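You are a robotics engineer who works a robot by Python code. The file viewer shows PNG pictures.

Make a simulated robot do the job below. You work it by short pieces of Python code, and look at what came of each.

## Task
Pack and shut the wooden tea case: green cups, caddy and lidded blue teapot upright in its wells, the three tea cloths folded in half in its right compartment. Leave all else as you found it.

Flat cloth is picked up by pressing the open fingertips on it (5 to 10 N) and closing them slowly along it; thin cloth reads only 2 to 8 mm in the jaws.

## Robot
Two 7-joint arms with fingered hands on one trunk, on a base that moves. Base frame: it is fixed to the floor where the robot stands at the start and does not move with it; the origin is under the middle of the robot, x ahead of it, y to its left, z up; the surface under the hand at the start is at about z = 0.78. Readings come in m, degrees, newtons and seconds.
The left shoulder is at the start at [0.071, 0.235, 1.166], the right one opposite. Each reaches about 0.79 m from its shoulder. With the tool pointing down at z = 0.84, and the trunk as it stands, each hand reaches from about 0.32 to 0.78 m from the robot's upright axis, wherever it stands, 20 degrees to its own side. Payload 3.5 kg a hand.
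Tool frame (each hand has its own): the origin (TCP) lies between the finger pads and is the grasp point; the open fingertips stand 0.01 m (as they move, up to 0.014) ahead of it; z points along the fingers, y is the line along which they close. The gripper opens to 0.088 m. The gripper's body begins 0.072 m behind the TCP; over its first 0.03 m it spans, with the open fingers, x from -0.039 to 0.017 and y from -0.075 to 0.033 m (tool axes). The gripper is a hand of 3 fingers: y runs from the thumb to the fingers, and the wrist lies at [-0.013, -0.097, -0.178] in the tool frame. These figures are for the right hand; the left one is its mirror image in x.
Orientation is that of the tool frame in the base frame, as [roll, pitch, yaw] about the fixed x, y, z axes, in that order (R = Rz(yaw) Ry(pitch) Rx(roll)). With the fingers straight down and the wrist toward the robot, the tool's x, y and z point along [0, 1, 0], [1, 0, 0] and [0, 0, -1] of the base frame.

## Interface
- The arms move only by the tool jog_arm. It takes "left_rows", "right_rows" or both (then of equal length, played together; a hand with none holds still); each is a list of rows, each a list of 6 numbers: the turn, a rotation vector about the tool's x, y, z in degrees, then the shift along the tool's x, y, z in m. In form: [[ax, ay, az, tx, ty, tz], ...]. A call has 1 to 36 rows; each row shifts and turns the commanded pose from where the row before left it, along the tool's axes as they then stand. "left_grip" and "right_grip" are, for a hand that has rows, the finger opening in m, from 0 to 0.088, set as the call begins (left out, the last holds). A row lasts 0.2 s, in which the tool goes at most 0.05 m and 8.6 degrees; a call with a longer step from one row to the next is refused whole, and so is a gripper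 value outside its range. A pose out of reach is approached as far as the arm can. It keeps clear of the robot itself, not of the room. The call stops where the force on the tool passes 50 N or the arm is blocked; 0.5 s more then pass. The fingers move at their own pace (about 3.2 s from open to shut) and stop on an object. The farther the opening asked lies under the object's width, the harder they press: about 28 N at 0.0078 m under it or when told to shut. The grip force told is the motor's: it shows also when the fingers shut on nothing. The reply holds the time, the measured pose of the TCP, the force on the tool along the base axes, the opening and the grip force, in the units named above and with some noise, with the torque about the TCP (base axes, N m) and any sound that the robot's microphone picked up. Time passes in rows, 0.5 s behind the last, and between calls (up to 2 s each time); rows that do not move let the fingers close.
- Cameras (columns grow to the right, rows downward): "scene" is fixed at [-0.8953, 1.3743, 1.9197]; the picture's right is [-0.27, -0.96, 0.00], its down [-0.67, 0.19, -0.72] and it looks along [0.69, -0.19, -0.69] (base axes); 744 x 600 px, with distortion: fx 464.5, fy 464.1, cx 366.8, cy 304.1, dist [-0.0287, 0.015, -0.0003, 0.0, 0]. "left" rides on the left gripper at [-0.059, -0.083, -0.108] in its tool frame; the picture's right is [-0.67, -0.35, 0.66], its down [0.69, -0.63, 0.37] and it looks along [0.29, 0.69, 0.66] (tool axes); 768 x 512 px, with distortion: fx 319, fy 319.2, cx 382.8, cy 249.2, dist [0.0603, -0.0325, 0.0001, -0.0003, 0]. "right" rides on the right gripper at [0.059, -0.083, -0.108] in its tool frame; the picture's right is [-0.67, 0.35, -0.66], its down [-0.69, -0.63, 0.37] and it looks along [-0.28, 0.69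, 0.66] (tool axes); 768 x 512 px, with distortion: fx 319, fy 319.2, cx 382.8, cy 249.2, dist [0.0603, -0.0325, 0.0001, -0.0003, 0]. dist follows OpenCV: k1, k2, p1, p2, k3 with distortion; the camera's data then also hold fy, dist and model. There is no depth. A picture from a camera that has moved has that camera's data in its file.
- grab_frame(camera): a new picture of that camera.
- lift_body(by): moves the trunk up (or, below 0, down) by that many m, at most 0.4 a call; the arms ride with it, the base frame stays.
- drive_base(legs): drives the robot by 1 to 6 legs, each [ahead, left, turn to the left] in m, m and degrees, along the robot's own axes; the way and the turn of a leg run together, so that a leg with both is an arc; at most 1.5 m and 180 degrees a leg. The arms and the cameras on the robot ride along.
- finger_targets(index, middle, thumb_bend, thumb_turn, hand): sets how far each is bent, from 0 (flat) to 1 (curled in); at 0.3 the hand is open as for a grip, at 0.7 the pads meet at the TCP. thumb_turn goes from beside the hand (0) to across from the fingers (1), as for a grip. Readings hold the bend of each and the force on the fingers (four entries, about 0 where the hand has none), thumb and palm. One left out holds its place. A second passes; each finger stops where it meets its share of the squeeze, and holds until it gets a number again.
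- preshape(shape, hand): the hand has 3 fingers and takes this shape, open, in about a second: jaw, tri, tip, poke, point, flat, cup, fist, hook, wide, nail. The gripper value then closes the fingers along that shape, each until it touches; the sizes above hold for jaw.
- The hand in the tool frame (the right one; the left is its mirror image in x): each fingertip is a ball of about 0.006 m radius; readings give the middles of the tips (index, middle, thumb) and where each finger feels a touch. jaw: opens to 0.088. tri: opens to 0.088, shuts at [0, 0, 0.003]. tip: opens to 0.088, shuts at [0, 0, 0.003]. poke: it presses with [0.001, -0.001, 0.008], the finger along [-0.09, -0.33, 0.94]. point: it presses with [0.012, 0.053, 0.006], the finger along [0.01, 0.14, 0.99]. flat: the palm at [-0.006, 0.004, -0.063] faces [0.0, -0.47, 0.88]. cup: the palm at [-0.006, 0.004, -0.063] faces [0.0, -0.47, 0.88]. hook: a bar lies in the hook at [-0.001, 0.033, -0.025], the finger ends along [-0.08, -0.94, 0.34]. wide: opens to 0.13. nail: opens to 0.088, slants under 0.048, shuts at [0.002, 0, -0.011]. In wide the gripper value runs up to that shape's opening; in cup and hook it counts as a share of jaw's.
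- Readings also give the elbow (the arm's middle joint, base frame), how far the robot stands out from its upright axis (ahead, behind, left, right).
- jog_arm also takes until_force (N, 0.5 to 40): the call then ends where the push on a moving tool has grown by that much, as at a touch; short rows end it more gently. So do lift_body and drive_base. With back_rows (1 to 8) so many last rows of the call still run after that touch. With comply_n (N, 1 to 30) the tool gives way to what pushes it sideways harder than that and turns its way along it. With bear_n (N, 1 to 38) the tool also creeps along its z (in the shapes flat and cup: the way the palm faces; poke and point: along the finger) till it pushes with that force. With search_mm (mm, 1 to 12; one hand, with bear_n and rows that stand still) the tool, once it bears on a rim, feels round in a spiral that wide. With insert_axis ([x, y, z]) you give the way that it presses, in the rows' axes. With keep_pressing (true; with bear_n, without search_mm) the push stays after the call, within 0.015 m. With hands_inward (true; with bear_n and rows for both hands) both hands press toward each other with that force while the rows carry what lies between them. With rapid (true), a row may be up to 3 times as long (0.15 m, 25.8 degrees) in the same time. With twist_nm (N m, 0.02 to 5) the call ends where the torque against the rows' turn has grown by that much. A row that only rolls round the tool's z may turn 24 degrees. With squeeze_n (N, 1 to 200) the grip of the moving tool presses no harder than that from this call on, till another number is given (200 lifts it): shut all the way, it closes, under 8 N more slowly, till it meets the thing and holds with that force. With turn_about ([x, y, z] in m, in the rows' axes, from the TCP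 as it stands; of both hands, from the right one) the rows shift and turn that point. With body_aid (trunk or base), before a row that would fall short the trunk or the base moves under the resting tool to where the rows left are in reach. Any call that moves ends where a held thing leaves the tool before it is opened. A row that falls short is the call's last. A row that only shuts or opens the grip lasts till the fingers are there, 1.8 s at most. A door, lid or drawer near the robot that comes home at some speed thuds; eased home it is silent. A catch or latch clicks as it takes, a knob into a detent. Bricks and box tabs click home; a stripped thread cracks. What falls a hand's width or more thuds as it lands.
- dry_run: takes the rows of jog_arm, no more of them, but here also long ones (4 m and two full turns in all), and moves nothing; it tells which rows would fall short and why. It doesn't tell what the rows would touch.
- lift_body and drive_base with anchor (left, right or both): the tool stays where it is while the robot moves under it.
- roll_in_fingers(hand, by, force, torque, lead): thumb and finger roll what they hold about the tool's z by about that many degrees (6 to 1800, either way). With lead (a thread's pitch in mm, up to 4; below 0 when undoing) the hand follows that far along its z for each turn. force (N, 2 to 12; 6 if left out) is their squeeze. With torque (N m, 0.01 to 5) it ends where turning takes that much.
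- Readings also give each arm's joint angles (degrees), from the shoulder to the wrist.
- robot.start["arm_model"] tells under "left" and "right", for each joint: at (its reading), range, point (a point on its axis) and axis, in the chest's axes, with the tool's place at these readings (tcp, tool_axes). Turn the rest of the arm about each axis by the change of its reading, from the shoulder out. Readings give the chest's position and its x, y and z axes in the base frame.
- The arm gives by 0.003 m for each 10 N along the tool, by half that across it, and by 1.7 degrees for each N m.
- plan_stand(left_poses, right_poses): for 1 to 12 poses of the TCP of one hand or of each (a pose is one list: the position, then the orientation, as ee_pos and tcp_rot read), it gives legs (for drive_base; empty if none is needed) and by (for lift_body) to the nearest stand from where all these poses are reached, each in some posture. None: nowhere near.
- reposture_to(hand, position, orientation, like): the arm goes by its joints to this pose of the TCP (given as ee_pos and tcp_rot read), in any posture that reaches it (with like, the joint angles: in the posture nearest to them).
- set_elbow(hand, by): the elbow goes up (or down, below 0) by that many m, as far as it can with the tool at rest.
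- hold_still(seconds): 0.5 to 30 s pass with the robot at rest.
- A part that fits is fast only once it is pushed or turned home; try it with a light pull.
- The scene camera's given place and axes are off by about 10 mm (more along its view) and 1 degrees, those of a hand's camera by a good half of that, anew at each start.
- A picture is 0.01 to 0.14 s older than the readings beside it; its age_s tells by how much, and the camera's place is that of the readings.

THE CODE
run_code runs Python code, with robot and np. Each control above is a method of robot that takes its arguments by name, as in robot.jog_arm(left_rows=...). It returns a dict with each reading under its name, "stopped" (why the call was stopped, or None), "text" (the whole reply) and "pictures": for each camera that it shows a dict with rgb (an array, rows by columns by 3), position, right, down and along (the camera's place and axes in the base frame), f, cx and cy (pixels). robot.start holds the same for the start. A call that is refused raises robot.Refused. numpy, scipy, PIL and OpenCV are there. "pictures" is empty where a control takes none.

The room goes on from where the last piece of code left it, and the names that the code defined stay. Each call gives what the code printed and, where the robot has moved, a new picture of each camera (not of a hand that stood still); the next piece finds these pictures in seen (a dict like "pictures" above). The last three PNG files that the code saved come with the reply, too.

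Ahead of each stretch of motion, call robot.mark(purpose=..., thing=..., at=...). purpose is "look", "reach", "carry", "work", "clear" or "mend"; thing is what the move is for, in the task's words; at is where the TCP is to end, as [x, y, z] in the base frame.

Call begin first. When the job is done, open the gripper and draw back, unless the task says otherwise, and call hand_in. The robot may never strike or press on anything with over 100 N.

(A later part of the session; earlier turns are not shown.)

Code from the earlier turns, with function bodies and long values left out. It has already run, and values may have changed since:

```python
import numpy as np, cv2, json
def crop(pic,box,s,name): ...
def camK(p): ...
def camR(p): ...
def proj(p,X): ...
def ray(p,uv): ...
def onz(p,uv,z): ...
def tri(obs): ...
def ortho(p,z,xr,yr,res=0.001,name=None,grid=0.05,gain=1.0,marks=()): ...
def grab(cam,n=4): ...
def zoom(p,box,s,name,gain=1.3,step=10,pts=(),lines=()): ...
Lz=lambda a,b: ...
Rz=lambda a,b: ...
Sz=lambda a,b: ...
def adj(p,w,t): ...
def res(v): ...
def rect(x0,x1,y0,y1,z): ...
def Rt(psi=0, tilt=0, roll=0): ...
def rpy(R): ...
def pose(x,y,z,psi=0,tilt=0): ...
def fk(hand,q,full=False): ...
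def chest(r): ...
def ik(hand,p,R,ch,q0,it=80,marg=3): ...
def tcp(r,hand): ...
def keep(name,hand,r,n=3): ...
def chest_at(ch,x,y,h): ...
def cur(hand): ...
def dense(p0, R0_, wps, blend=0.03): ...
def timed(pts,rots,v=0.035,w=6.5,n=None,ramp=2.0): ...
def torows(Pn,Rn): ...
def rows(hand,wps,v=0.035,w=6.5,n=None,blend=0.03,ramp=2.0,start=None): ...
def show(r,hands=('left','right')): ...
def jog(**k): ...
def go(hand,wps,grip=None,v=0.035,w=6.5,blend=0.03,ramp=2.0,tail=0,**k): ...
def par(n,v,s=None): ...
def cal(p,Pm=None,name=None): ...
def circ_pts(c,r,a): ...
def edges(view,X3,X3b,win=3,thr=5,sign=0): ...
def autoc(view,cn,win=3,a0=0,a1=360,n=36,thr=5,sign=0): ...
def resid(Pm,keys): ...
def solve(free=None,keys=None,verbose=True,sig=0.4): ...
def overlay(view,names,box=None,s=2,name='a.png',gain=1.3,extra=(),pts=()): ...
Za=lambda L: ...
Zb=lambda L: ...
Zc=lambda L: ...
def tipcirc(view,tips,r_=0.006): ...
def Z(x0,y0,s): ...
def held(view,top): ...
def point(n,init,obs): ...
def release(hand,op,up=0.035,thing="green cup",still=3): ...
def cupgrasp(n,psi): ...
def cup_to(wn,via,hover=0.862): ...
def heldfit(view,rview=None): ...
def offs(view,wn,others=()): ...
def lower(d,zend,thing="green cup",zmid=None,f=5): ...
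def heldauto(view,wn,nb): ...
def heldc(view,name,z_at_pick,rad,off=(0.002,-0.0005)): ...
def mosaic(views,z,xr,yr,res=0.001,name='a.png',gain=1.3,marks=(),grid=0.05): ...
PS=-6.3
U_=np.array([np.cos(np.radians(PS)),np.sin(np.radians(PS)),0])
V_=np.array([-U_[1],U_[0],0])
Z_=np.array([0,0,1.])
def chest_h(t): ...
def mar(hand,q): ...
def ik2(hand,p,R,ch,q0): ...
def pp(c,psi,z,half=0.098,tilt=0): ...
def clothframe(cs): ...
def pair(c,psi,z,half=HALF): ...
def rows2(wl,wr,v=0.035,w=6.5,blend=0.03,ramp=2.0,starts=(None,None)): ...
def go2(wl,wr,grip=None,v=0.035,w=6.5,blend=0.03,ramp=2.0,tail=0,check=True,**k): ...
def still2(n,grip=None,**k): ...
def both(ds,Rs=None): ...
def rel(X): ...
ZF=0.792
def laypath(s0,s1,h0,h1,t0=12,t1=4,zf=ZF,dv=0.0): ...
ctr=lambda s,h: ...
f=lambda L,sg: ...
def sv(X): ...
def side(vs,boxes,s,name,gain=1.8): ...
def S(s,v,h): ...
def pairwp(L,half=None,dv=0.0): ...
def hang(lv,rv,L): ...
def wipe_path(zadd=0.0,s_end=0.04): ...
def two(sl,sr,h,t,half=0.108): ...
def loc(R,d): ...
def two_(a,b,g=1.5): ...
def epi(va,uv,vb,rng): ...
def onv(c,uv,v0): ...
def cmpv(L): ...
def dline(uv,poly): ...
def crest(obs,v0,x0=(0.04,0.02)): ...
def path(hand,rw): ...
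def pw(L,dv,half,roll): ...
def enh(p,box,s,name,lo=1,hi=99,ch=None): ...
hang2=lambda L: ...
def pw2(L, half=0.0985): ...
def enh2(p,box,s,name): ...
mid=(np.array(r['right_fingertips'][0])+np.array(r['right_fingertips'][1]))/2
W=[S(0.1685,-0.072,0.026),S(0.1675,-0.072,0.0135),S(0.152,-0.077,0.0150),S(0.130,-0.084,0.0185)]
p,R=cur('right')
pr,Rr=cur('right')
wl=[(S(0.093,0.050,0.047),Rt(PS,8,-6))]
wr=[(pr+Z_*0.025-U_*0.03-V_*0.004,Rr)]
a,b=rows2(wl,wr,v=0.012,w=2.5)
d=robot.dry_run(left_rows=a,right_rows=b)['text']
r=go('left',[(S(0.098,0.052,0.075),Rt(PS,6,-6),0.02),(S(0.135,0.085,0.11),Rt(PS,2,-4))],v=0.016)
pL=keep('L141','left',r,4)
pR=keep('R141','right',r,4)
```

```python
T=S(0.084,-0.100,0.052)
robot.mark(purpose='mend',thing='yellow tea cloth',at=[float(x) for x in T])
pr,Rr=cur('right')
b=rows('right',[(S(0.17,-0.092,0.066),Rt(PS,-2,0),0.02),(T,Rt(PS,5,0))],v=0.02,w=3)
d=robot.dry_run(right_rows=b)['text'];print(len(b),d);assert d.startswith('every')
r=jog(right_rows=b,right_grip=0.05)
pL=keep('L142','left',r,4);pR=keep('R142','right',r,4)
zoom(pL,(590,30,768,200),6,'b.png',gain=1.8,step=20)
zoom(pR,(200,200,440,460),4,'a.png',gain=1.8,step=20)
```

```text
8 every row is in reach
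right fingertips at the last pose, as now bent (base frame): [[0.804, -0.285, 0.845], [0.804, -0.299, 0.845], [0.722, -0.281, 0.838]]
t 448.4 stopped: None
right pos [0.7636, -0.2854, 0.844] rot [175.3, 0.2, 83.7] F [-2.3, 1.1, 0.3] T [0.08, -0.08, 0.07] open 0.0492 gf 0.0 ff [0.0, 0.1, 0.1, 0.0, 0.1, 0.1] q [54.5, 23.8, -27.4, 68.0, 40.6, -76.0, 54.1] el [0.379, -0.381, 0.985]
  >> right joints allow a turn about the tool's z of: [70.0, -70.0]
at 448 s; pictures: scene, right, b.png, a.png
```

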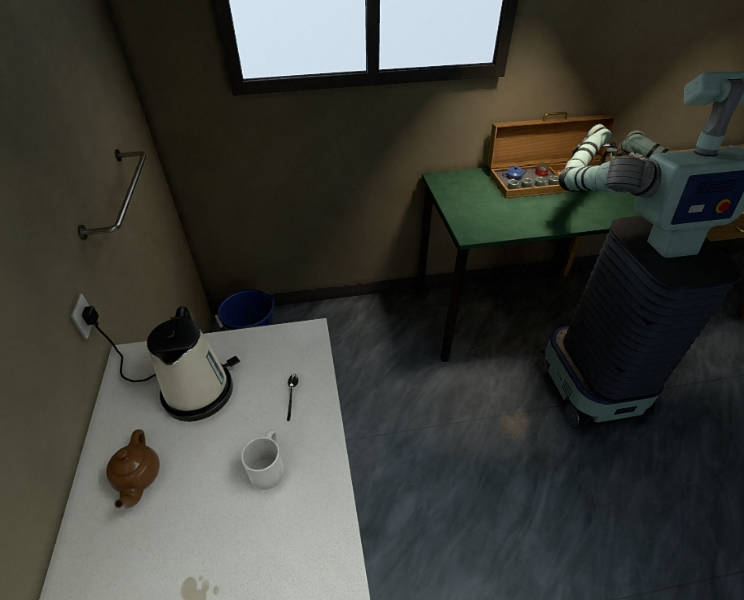

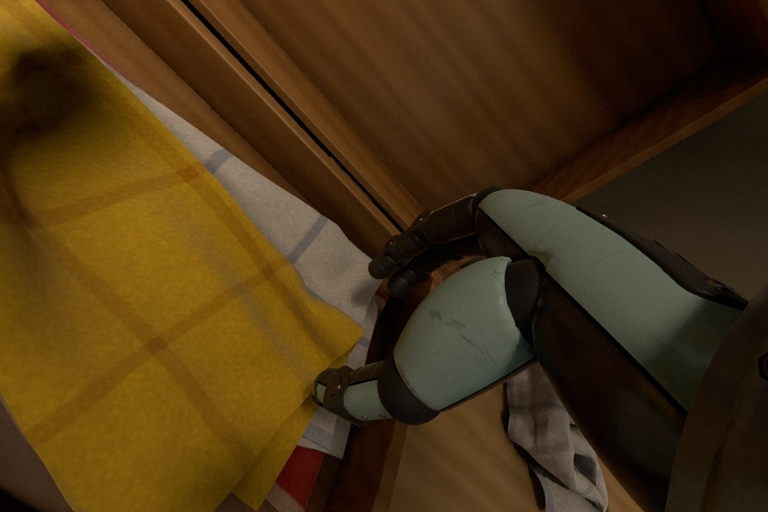

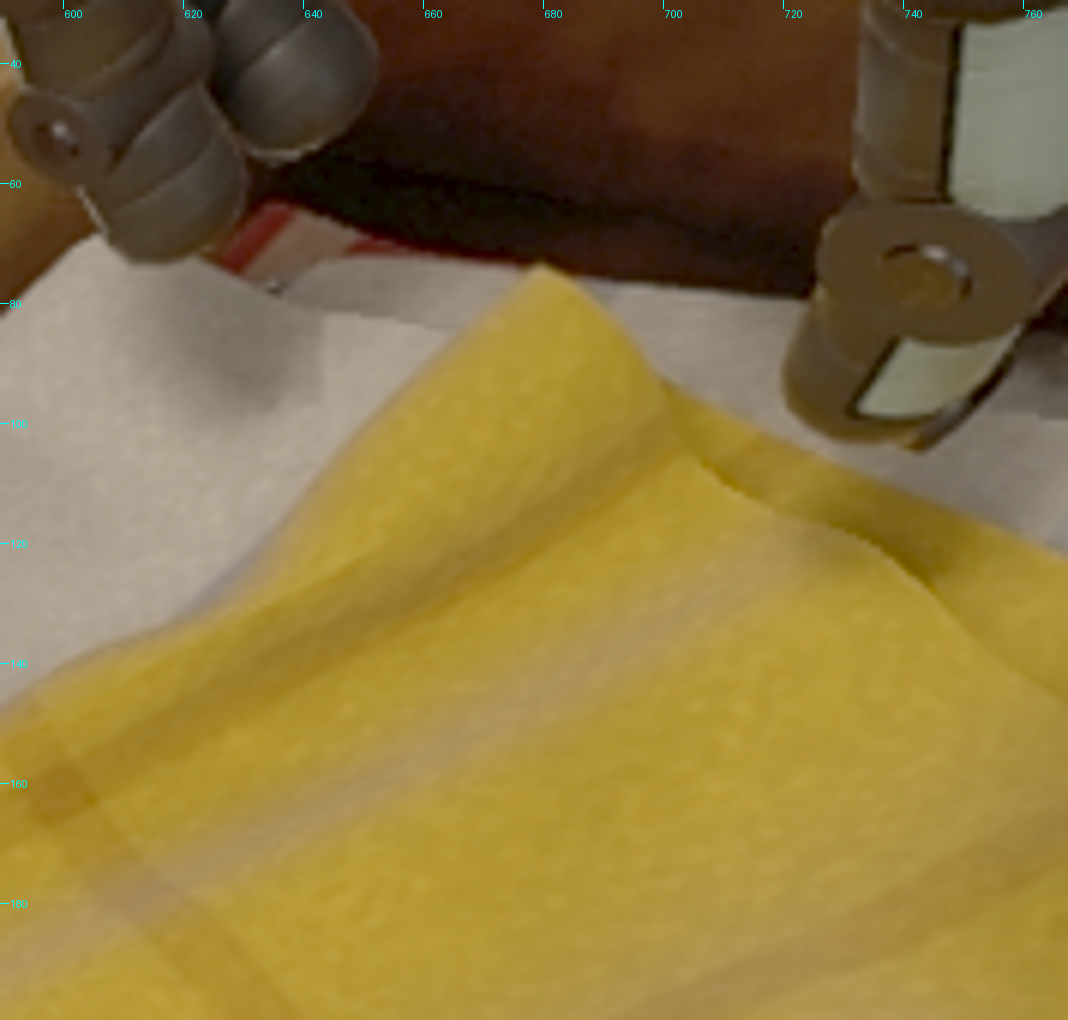

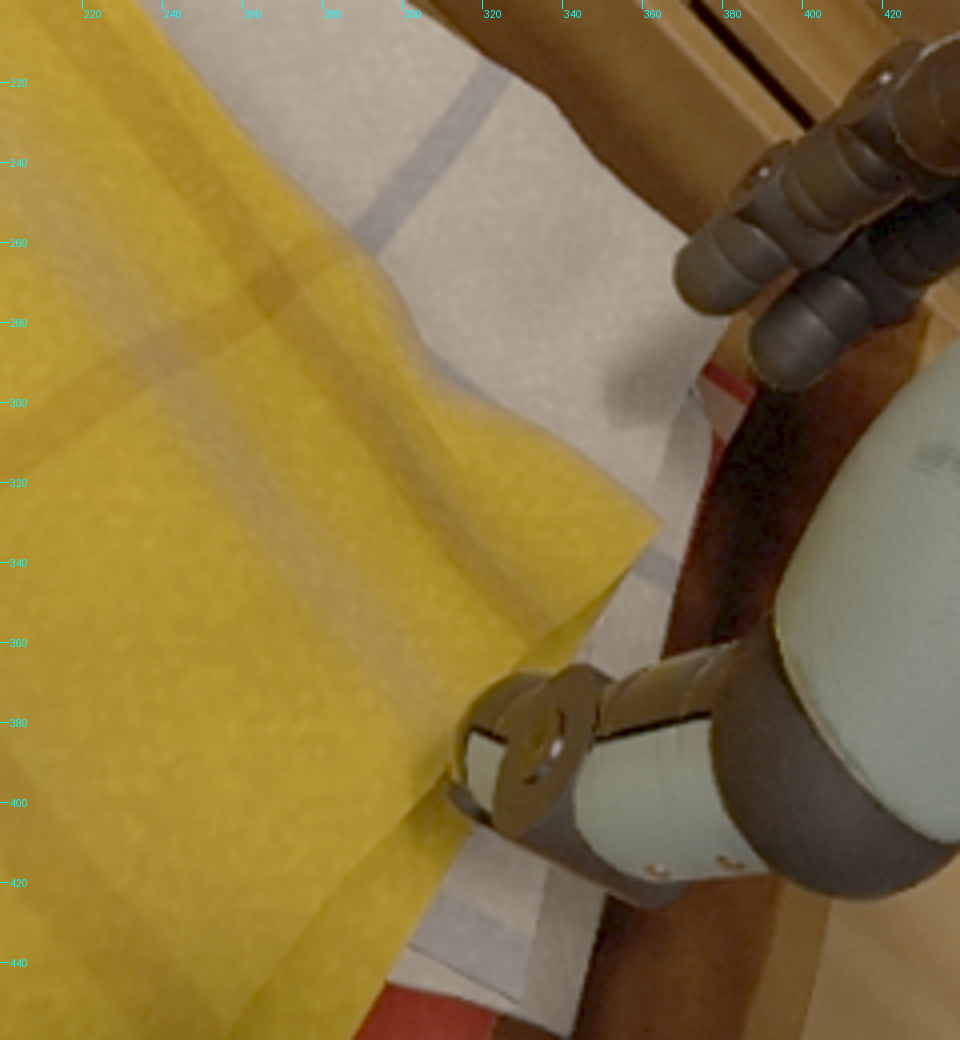

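```python
def t3(n,obs):
    X,e=tri([(cal(v),uv) for v,uv in obs]);print(n,sv(X),np.abs(e).max())
t3('apex side',[('L142',(680,74)),('R142',(365,329)),('R135',(335,296)),('L135',(657,7))])
t3('apex side',[('L142',(680,74)),('R142',(365,329)),('L140',(697,57))])
t3('half side',[('L142',(702,102)),('R142',(337,357)),('L140',(731,96))])
t3('dip',[('L142',(625,129)),('R142',(306,288))])
t3('half rs',[('L142',(599,161)),('R142',(268,271))])
t3('hump side',[('L142',(727,117)),('R142',(310,384))])
t3('white stripe at fold',[('L142',(588,150)),('R142',(291,259))])
```

```text
apex side [ 0.075 -0.112  0.032] 5.1
apex side [ 0.071 -0.116  0.027] 3.0
half side [ 0.082 -0.117  0.007] 3.2
dip [ 0.072 -0.077  0.022] 1.8
half rs [ 0.07  -0.058  0.01 ] 1.1
hump side [ 0.105 -0.106  0.016] 2.0
white stripe at fold [ 0.052 -0.064  0.006] 2.2
at 448 s; pictures: none, as the robot has not moved
```

```python
T=S(0.087,-0.095,0.0205)
robot.mark(purpose='mend',thing='yellow tea cloth',at=[float(x) for x in T])
r=go('right',[(T,Rt(PS,4,0))],grip=0.058,v=0.009)
p,R=cur('right');print([sv(p+R@np.array(t)).tolist() for t in r['right_fingertips']])
pR=keep('R143','right',r,2);pL=keep('L143','left',r,2)
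zoom(pR,(200,200,440,460),3,'a.png',gain=1.8,step=20)
d=S(0.074,-0.095,0.0178)-p
r=jog(right_rows=[loc(R,d/10)]*10+[[0]*6]*4,right_grip=0.0015,squeeze_n=10)
p,R=cur('right');print([sv(p+R@np.array(t)).tolist() for t in r['right_fingertips']],r['right_fingertips'])
pR=keep('R144','right',r,3);pL=keep('L144','left',r,3)
zoom(pR,(150,150,450,512),3,'b.png',gain=1.8,step=20)
zoom(pL,(560,30,768,260),4.5,'c.png',gain=1.8,step=20)
```

```text
t 450.0 stopped: None
right pos [0.7616, -0.2796, 0.813] rot [175.7, -0.3, 83.6] F [-0.2, 0.3, 0.5] T [0.16, 0.12, -0.08] open 0.058 gf 0.1 ff [0.0, 0.0, 0.0, 0.1, 0.0, 0.1] q [53.3, 22.2, -28.8, 64.4, 37.9, -70.8, 53.3] el [0.375, -0.373, 0.977]
  >> right joints allow a turn about the tool's z of: [60.0, -60.0]
[[0.051, -0.09, 0.021], [0.051, -0.104, 0.022], [0.121, -0.095, 0.015]]
t 453.1 stopped: None
right pos [0.7735, -0.2807, 0.8094] rot [175.7, -0.3, 83.6] F [-0.9, -0.4, -0.5] T [0.07, 0.0, 0.05] open 0.0 gf 10.2 ff [0.1, 0.0, 0.0, 0.0, 0.0, 0.0] q [55.7, 21.2, -29.2, 58.9, 37.6, -67.4, 51.2] el [0.384, -0.366, 0.985]
  >> left_mean force: [-0.35, -0.15, 2.04]
  >> right_mean force: [-0.89, -0.47, -0.7]
  >> right joints allow a turn about the tool's z of: [50.0, -50.0]
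[[0.073, -0.088, 0.015], [0.072, -0.104, 0.013], [0.084, -0.095, 0.012]] [[0.0063, 0.0014, 0.0028], [-0.0096, 0.0024, 0.0046], [-0.0006, -0.0097, 0.0044]]
at 453 s; pictures: scene, right, a.png, b.png, c.png
```

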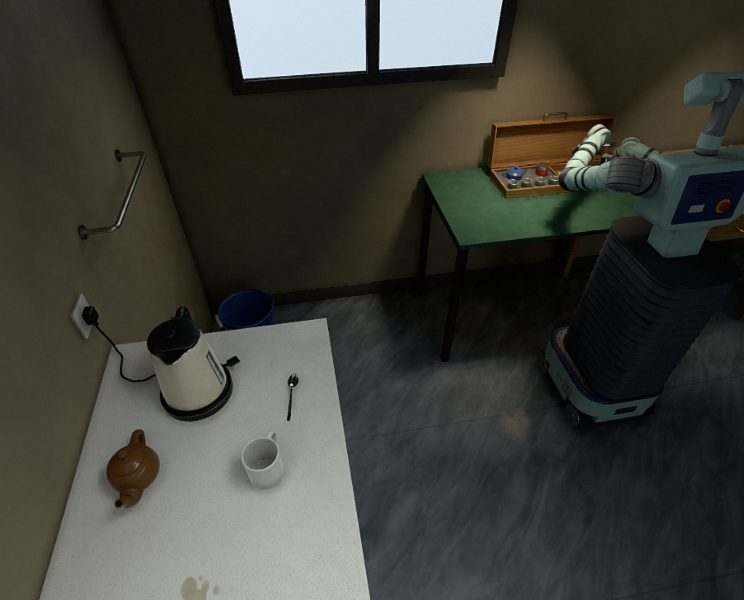

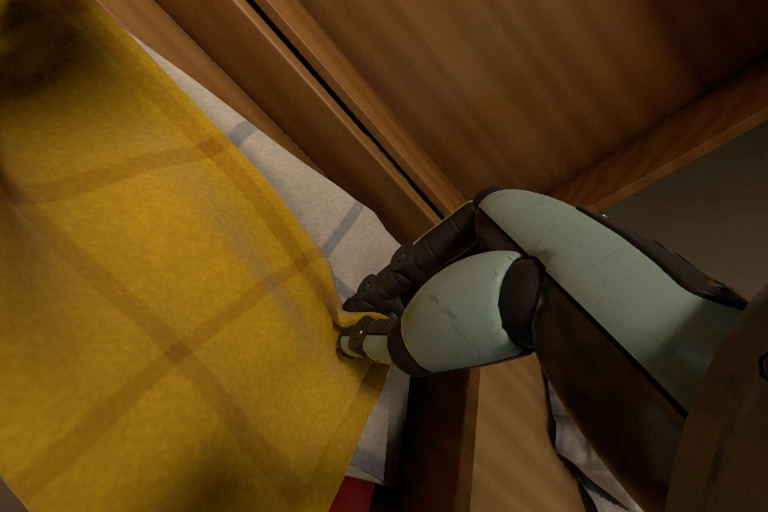

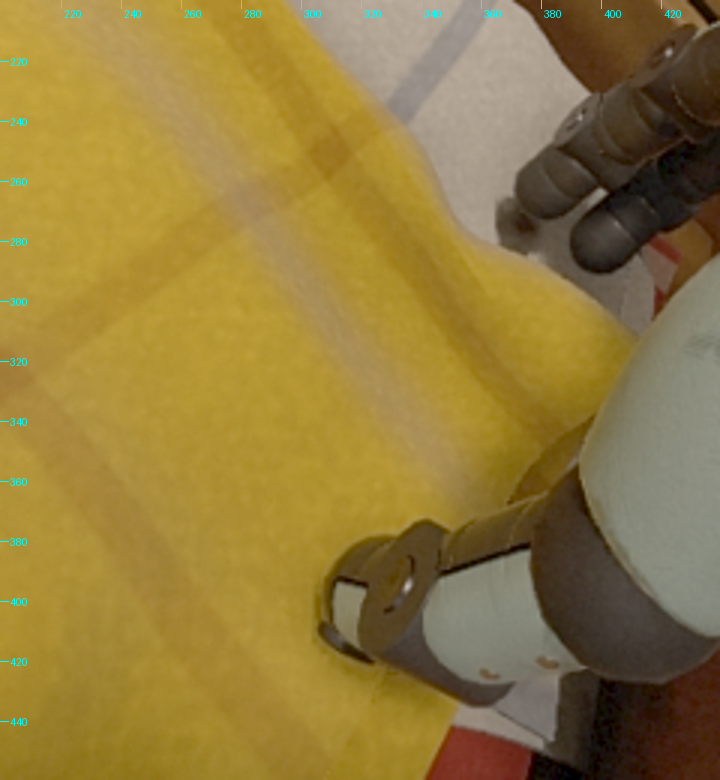

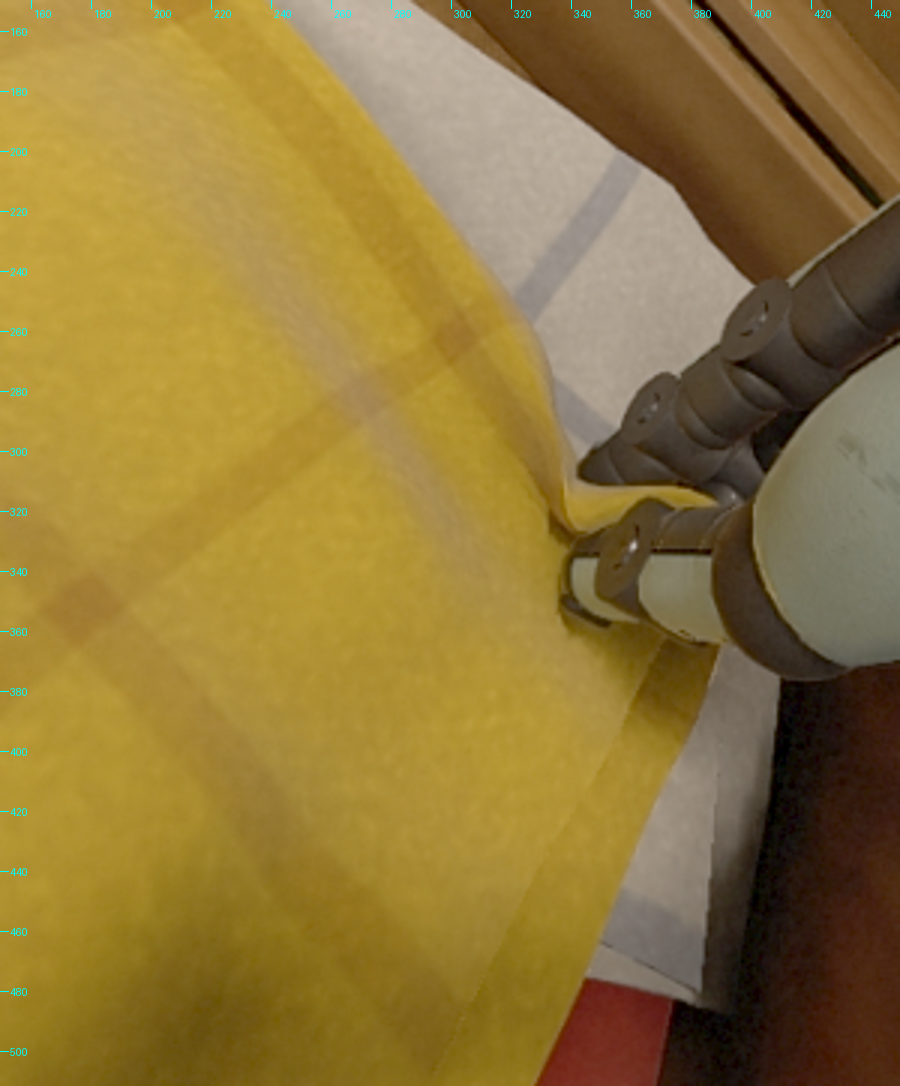

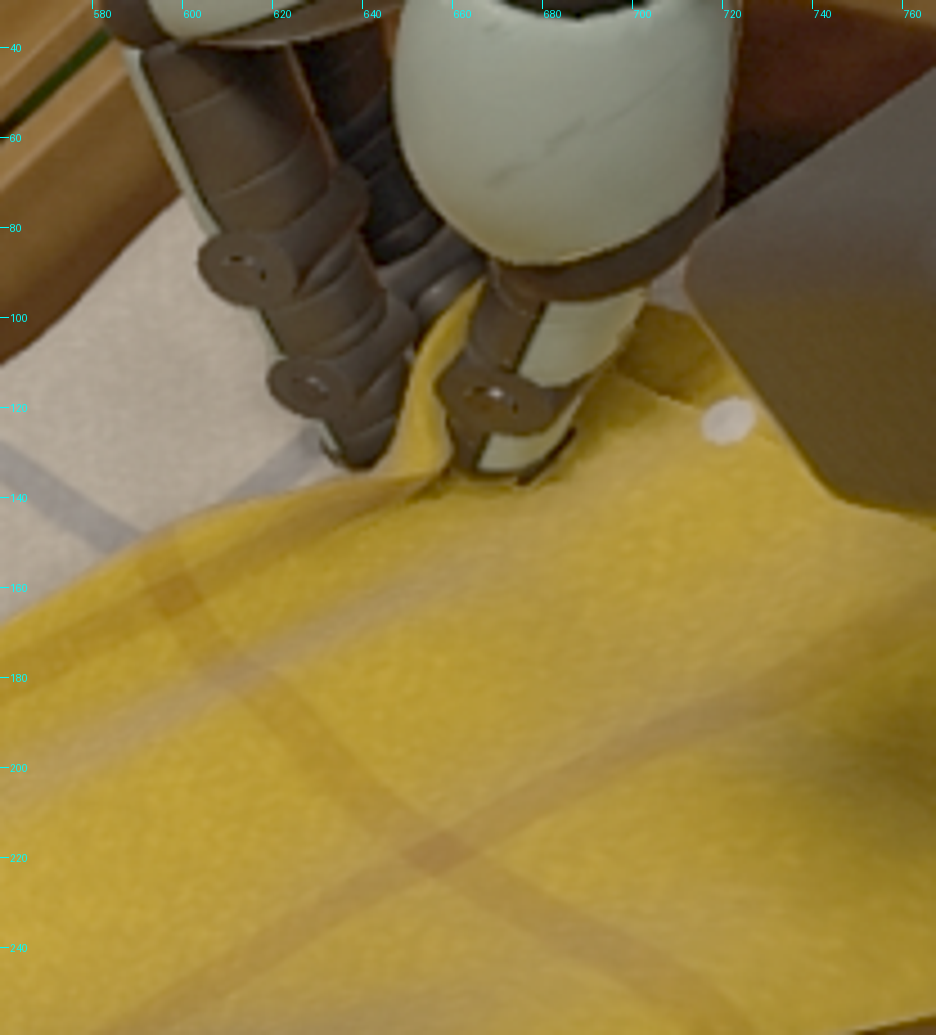

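```python
robot.mark(purpose='mend',thing='yellow tea cloth',at=[float(x) for x in S(0.115,-0.085,0.122)])
pr,Rr=cur('right')
wl=[(S(0.10,0.095,0.10),Rt(PS,6,-8),0.02),(S(0.064,0.088,0.075),Rt(PS,8,-10))]
wr=[(pr+Z_*0.035,Rt(PS,5,4),0.02),(S(0.112,-0.083,0.122),Rt(PS,8,6))]
a,b=rows2(wl,wr,v=0.016,w=3)
d=robot.dry_run(left_rows=a,right_rows=b)['text'];print(len(a),d);assert d.startswith('every')
r=jog(left_rows=a,right_rows=b)
pR=keep('R145','right',r,3);pL=keep('L145','left',r,3)
zoom(pR,(0,0,460,512),2.1,'a.png',gain=1.8,step=20)
zoom(pL,(300,60,768,512),2.2,'b.png',gain=1.9,step=20)
```

```text
10 every row is in reach
left fingertips at the last pose, as now bent (base frame): [[0.832, -0.109, 0.869], [0.833, -0.094, 0.866], [0.775, -0.097, 0.86]]
right fingertips at the last pose, as now bent (base frame): [[0.74, -0.26, 0.912], [0.739, -0.276, 0.909], [0.728, -0.265, 0.909]]
t 455.5 stopped: None
left pos [0.8044, -0.1011, 0.8668] rot [172.2, 9.5, 82.4] F [-1.1, -1.2, 1.3] T [0.31, -0.08, 0.01] open 0.0449 gf 0.2 ff [0.0, 0.0, 0.0, 0.0, 0.0, 0.1] q [67.1, 13.1, -38.2, 53.6, 38.9, -65.0, 65.8] el [0.47, 0.144, 1.023]
right pos [0.737, -0.2662, 0.9143] rot [172.3, -5.8, 84.3] F [0.9, 1.2, -0.9] T [0.14, -0.02, -0.1] open 0.0 gf 9.9 ff [0.1, 0.0, 0.1, 0.1, 0.0, 0.0] q [51.8, 27.0, -23.0, 85.8, 48.0, -88.0, 62.3] el [0.367, -0.4, 0.982]
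  >> left joints allow a turn about the tool's z of: [50.0, -40.0]
  >> right joints allow a turn about the tool's z of: [100.0, -100.0]
at 456 s; pictures: scene, right, left, a.png, b.png
```

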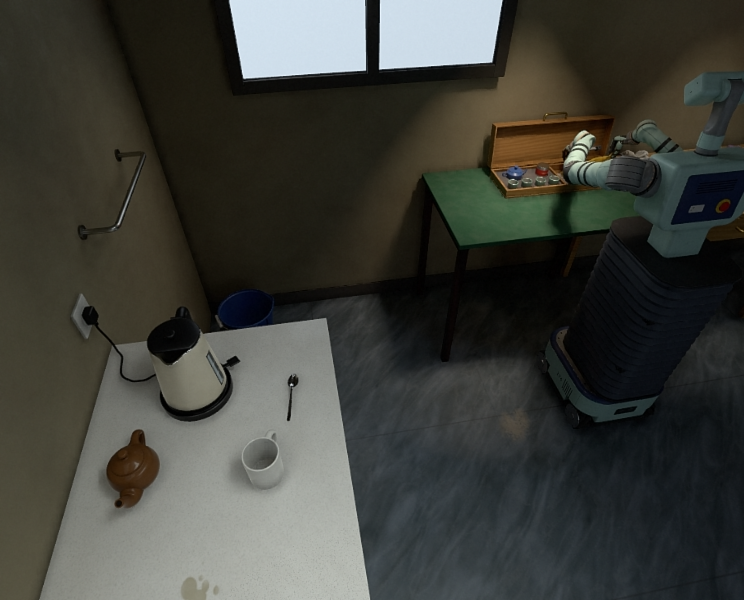

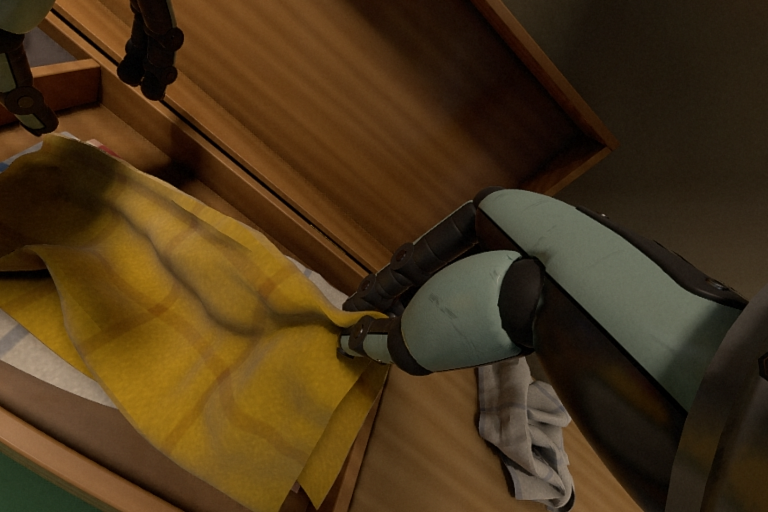

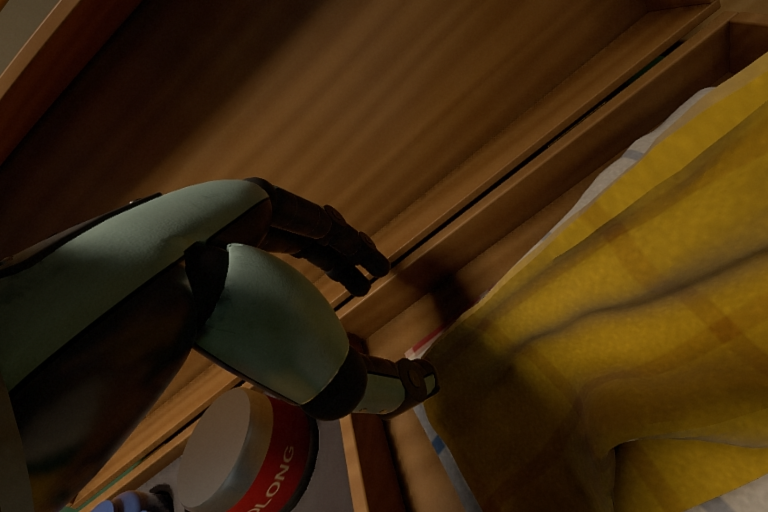

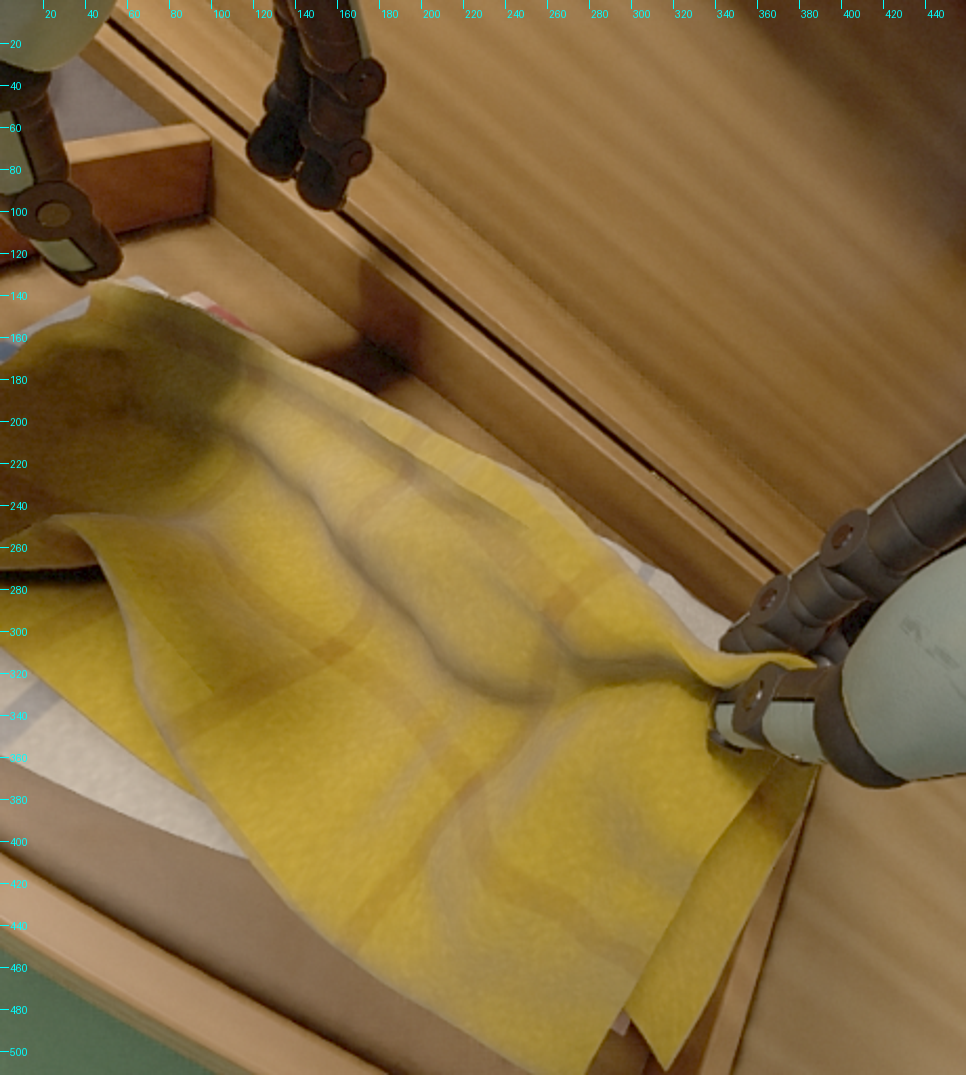

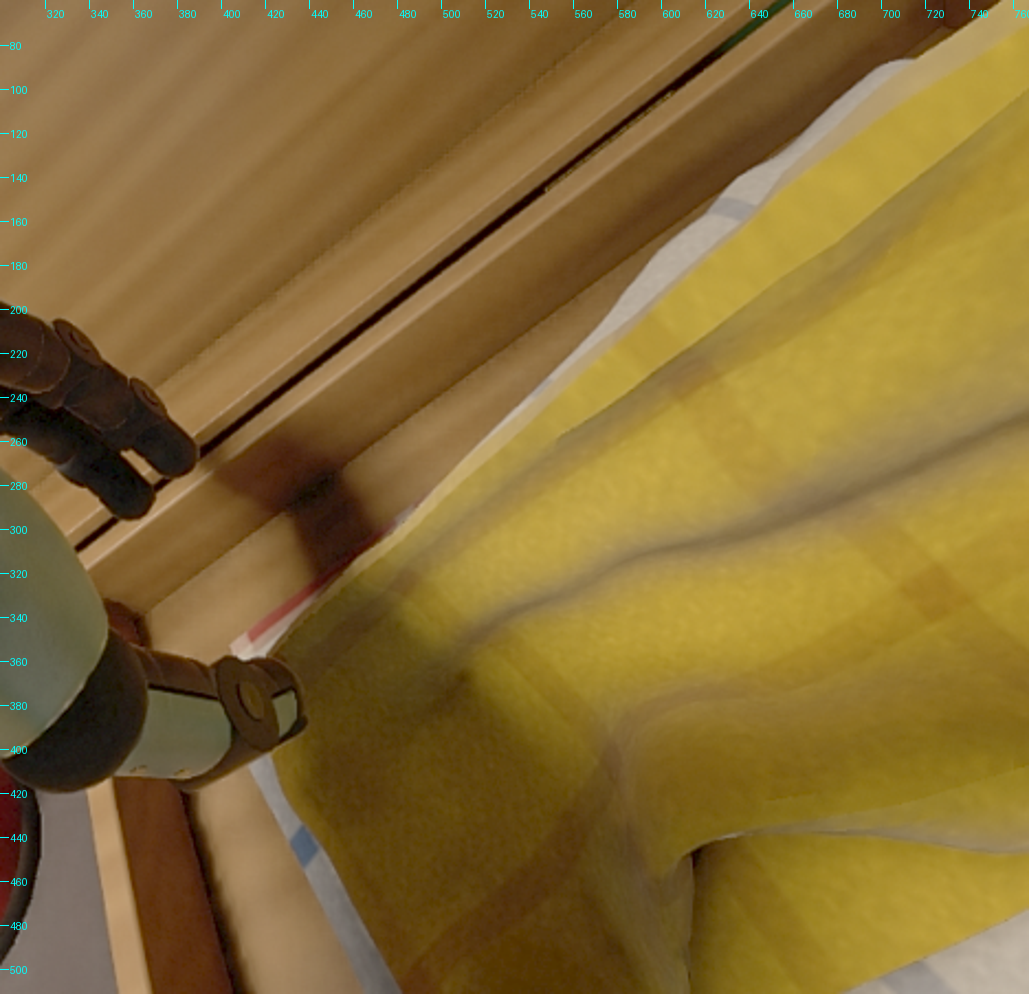

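```python
enh2(pL,(380,150,700,420),3.2,'a.png');enh2(pR,(20,110,300,330),3.6,'b.png')
```

```text
at 456 s; pictures: a.png, b.png
```

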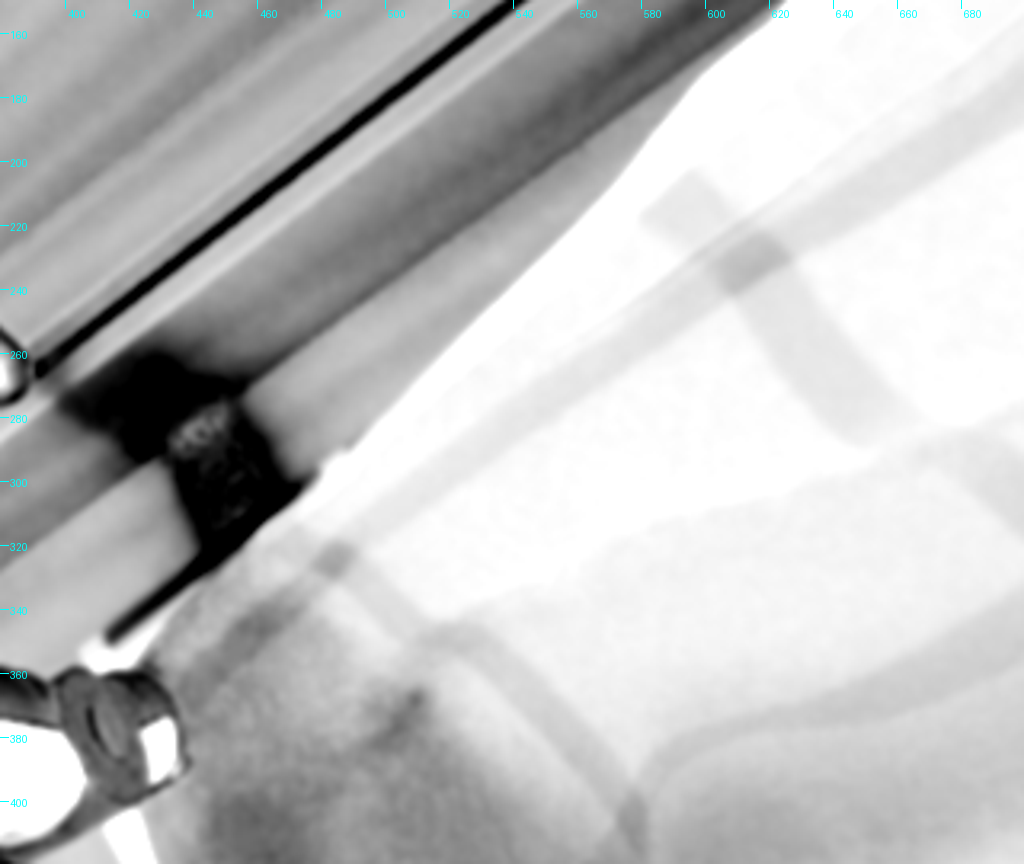

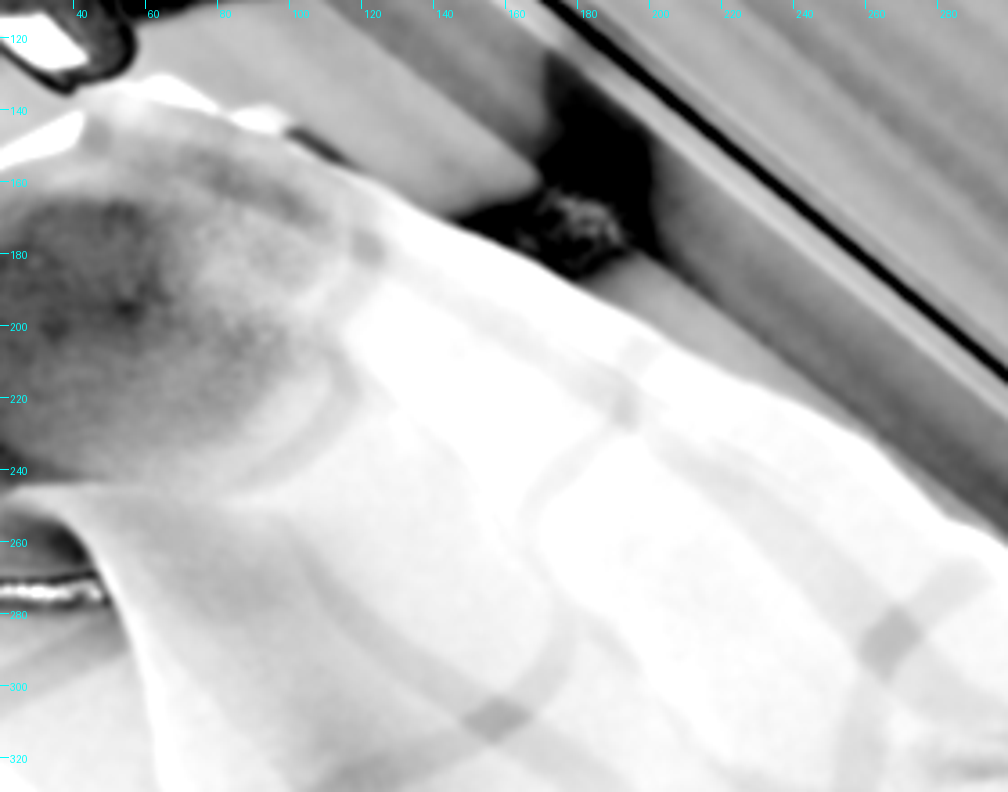

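```python
hang('L145','R145',[('half x left stripe',(484,324),(121,179)),('ridge left stripe',(468,309),(124,162)),('half x mid',(614,231),(193,222)),('ridge mid',(585,205),(200,201)),('q1 mid',(724,328),(157,309)),('valley left',(515,349),(112,210)),('q1 left',(577,405),(75,243))])
print(onv(cal('R145'),(45,135),0.105),onv(cal('R145'),(45,135),0.095),onv(cal('R145'),(45,135),0.115))
```

```text
half x left stripe [0.075 0.057 0.045] 0.7
ridge left stripe [0.074 0.058 0.058] 0.1
half x mid [0.094 0.006 0.077] 2.4
ridge mid [0.089 0.009 0.088] 0.9
q1 mid [ 0.116 -0.006  0.028] 1.0
valley left [0.082 0.054 0.024] 0.5
q1 left [0.111 0.047 0.025] 4.4
[0.073 0.105 0.032] [0.082 0.095 0.046] [0.064 0.115 0.019]
at 456 s; pictures: none, as the robot has not moved
```

```python
T=S(0.074,0.078,0.034)
robot.mark(purpose='mend',thing='yellow tea cloth',at=[float(x) for x in T])
a=rows('left',[(S(0.072,0.086,0.060),Rt(PS,7,-14),0.012),(T,Rt(PS,6,-18))],v=0.012,w=4)
d=robot.dry_run(left_rows=a)['text'];print(len(a),d);assert d.startswith('every')
r=jog(left_rows=a)
pR=keep('R146','right',r,2);pL=keep('L146','left',r,2)
zoom(pL,(280,200,560,460),3,'a.png',gain=2.0,step=20)
r=jog(left_rows=[[0]*6]*11,left_grip=0.0015,squeeze_n=10)
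print(r['left_fingertips'])
pR=keep('R147','right',r,2);pL=keep('L147','left',r,2)
zoom(pL,(280,200,560,460),3,'b.png',gain=2.0,step=20)
zoom(pR,(0,60,300,360),3,'c.png',gain=1.8,step=20)
```

```text
6 every row is in reach
left fingertips at the last pose, as now bent (base frame): [[0.821, -0.118, 0.828], [0.822, -0.103, 0.823], [0.763, -0.106, 0.821]]
t 457.1 stopped: None
left pos [0.7925, -0.1087, 0.8254] rot [173.2, 18.0, 81.9] F [-2.0, -0.1, 1.1] T [0.17, -0.04, 0.13] open 0.0449 gf 0.1 ff [0.1, 0.0, 0.0, 0.0, 0.1, 0.0] q [62.3, 12.5, -37.5, 51.9, 39.6, -53.9, 62.5] el [0.457, 0.15, 1.0]
  >> left joints allow a turn about the tool's z of: [20.0, -40.0]
t 461.5 stopped: None
left pos [0.7926, -0.1087, 0.8255] rot [173.2, 18.0, 81.9] F [-2.0, -0.2, 1.2] T [0.19, -0.06, 0.14] open 0.0 gf 9.8 ff [0.0, 0.0, 0.1, 0.0, 0.1, 0.0] q [62.3, 12.6, -37.5, 52.0, 39.6, -53.9, 62.5] el [0.457, 0.15, 1.0]
  >> left_mean force: [-2.06, -0.18, 1.22]
  >> right_mean force: [0.88, 1.13, -0.89]
  >> left joints allow a turn about the tool's z of: [20.0, -40.0]
[[-0.0076, 0.002, 0.0032], [0.0091, -0.0005, 0.004], [-0.0005, -0.0065, 0.0046]]
at 462 s; pictures: scene, left, a.png, b.png, c.png
```

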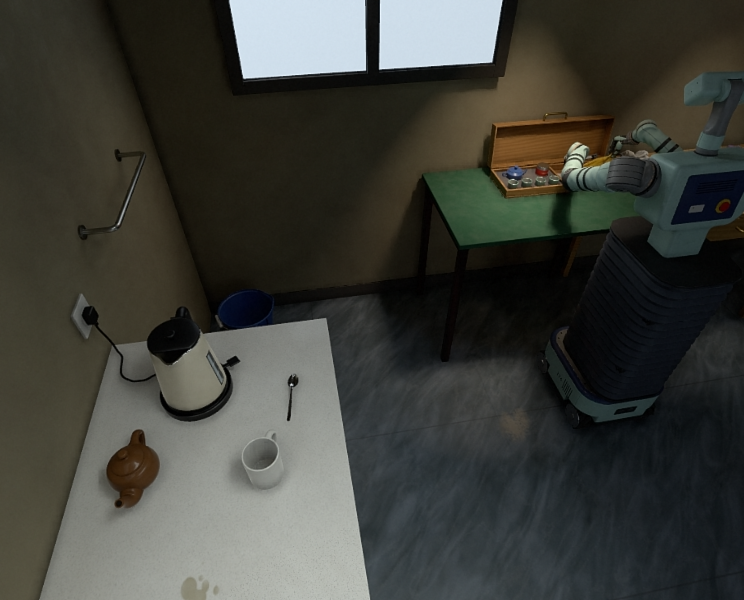

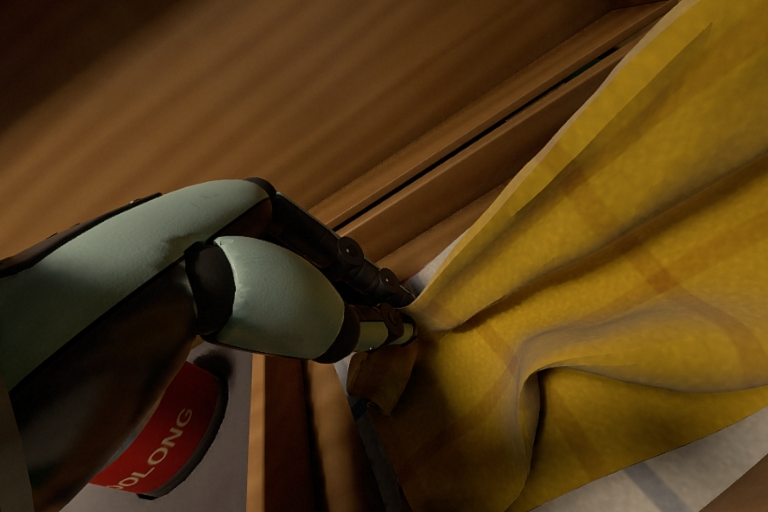

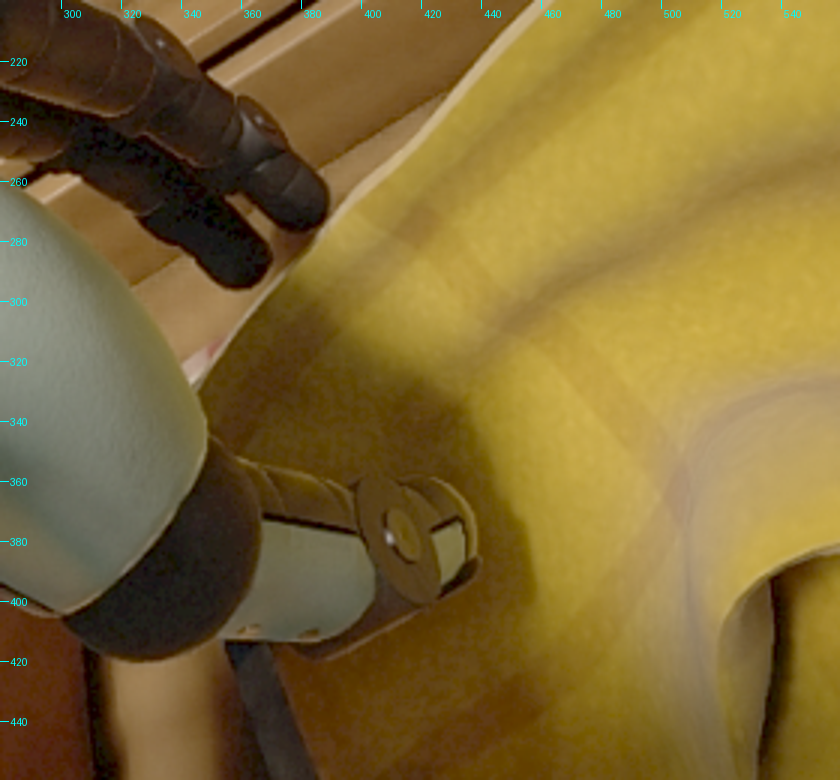

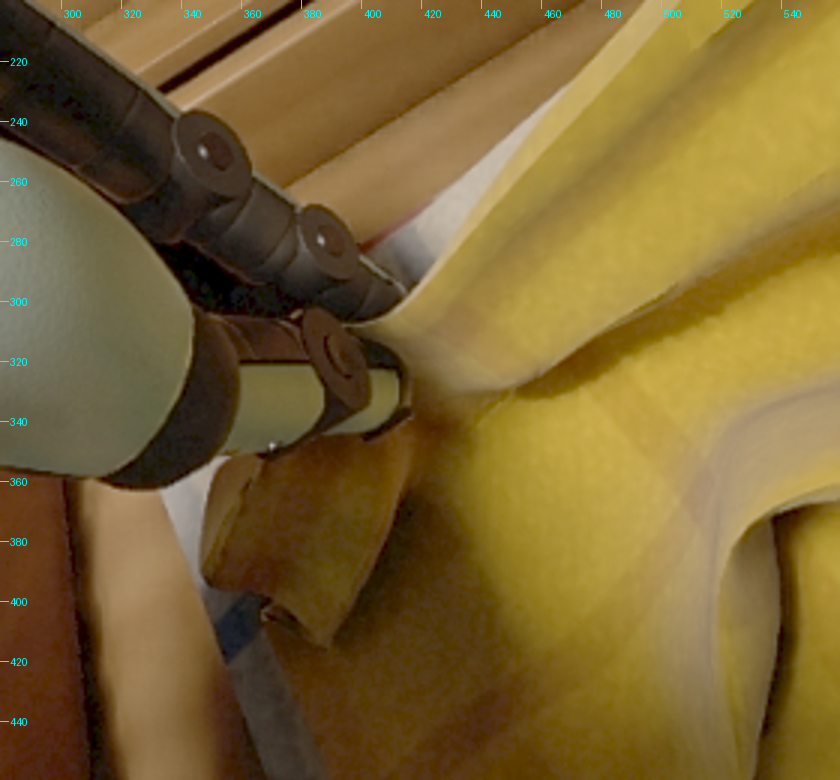

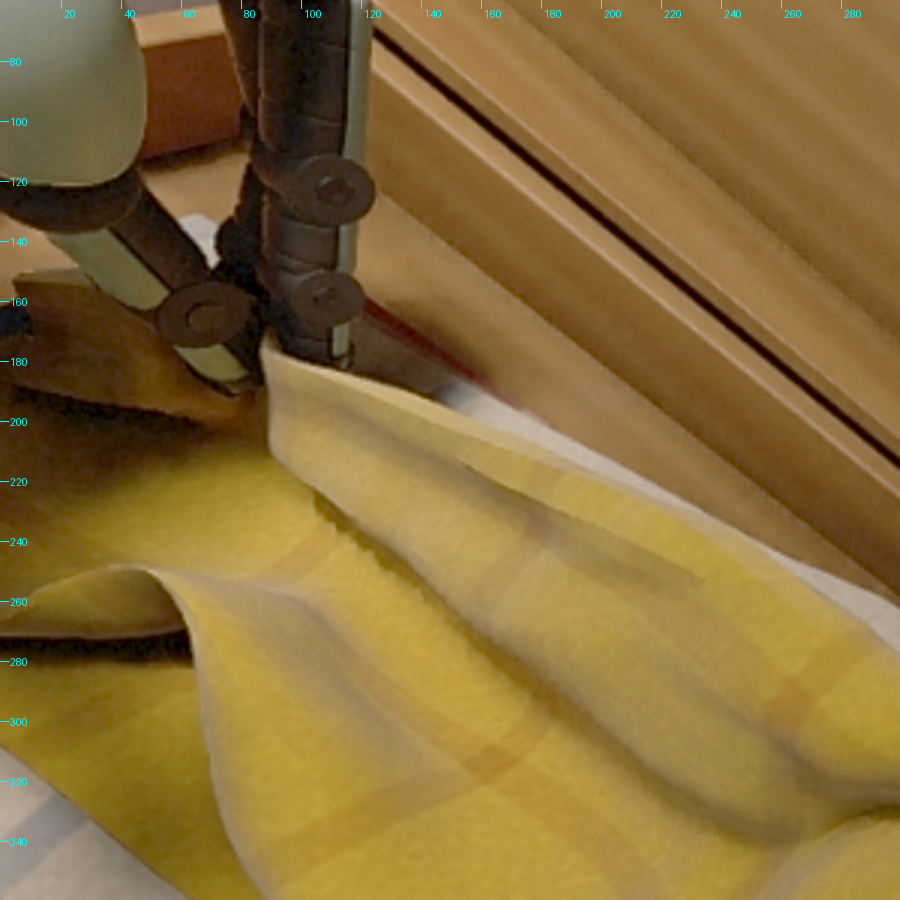

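```python
robot.mark(purpose='mend',thing='yellow tea cloth',at=[float(x) for x in S(0.11,-0.09,0.18)])
wl=[(S(0.090,0.090,0.10),Rt(PS,7,-12),0.03),(S(0.112,0.096,0.178),Rt(PS,8,-4))]
wr=[(S(0.112,-0.087,0.148),Rt(PS,8,5),0.03),(S(0.112,-0.092,0.178),Rt(PS,8,4))]
a,b=rows2(wl,wr,v=0.02)
print(np.linalg.norm(path('left',a)-path('right',b),axis=1).round(3))
d=robot.dry_run(left_rows=a,right_rows=b)['text'];print(len(a),d);assert d.startswith('every')
r=jog(left_rows=a,right_rows=b)
pL=keep('L148','left',r,2);pR=keep('R148','right',r,2)
pL=keep('L148','left',r,4);pR=keep('R148','right',r,4)
zoom(pL,(308,60,768,512),2.3,'b.png',gain=2.0,step=20)
zoom(pR,(0,60,460,512),2.3,'a.png',gain=2.0,step=20)
```

```text
[0.188 0.187 0.185 0.184 0.184 0.184 0.185 0.186 0.187 0.188]
10 every row is in reach
left fingertips at the last pose, as now bent (base frame): [[0.759, -0.095, 0.968], [0.759, -0.078, 0.966], [0.751, -0.088, 0.966]]
right fingertips at the last pose, as now bent (base frame): [[0.739, -0.268, 0.968], [0.738, -0.284, 0.966], [0.727, -0.273, 0.965]]
t 463.9 stopped: None
left pos [0.758, -0.0873, 0.9704] rot [172.3, 4.3, 82.7] F [0.6, -1.7, -0.3] T [0.31, -0.09, -0.06] open 0.0 gf 9.7 ff [0.0, 0.0, 0.1, 0.1, 0.0, 0.0] q [68.0, 18.8, -34.7, 78.5, 50.2, -97.3, 78.4] el [0.479, 0.171, 1.036]
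right pos [0.7364, -0.274, 0.9699] rot [171.8, -4.4, 84.3] F [-0.5, 0.7, -2.5] T [0.33, 0.0, -0.17] open 0.0 gf 10.1 ff [0.0, 0.0, 0.0, 0.0, 0.1, 0.1] q [56.2, 28.3, -20.1, 88.7, 53.8, -97.8, 64.4] el [0.382, -0.404, 1.003]
  >> left joints allow a turn about the tool's z of: [90.0, -70.0]
  >> right joints allow a turn about the tool's z of: [100.0, -100.0]
at 465 s; pictures: scene, right, left, b.png, a.png
```

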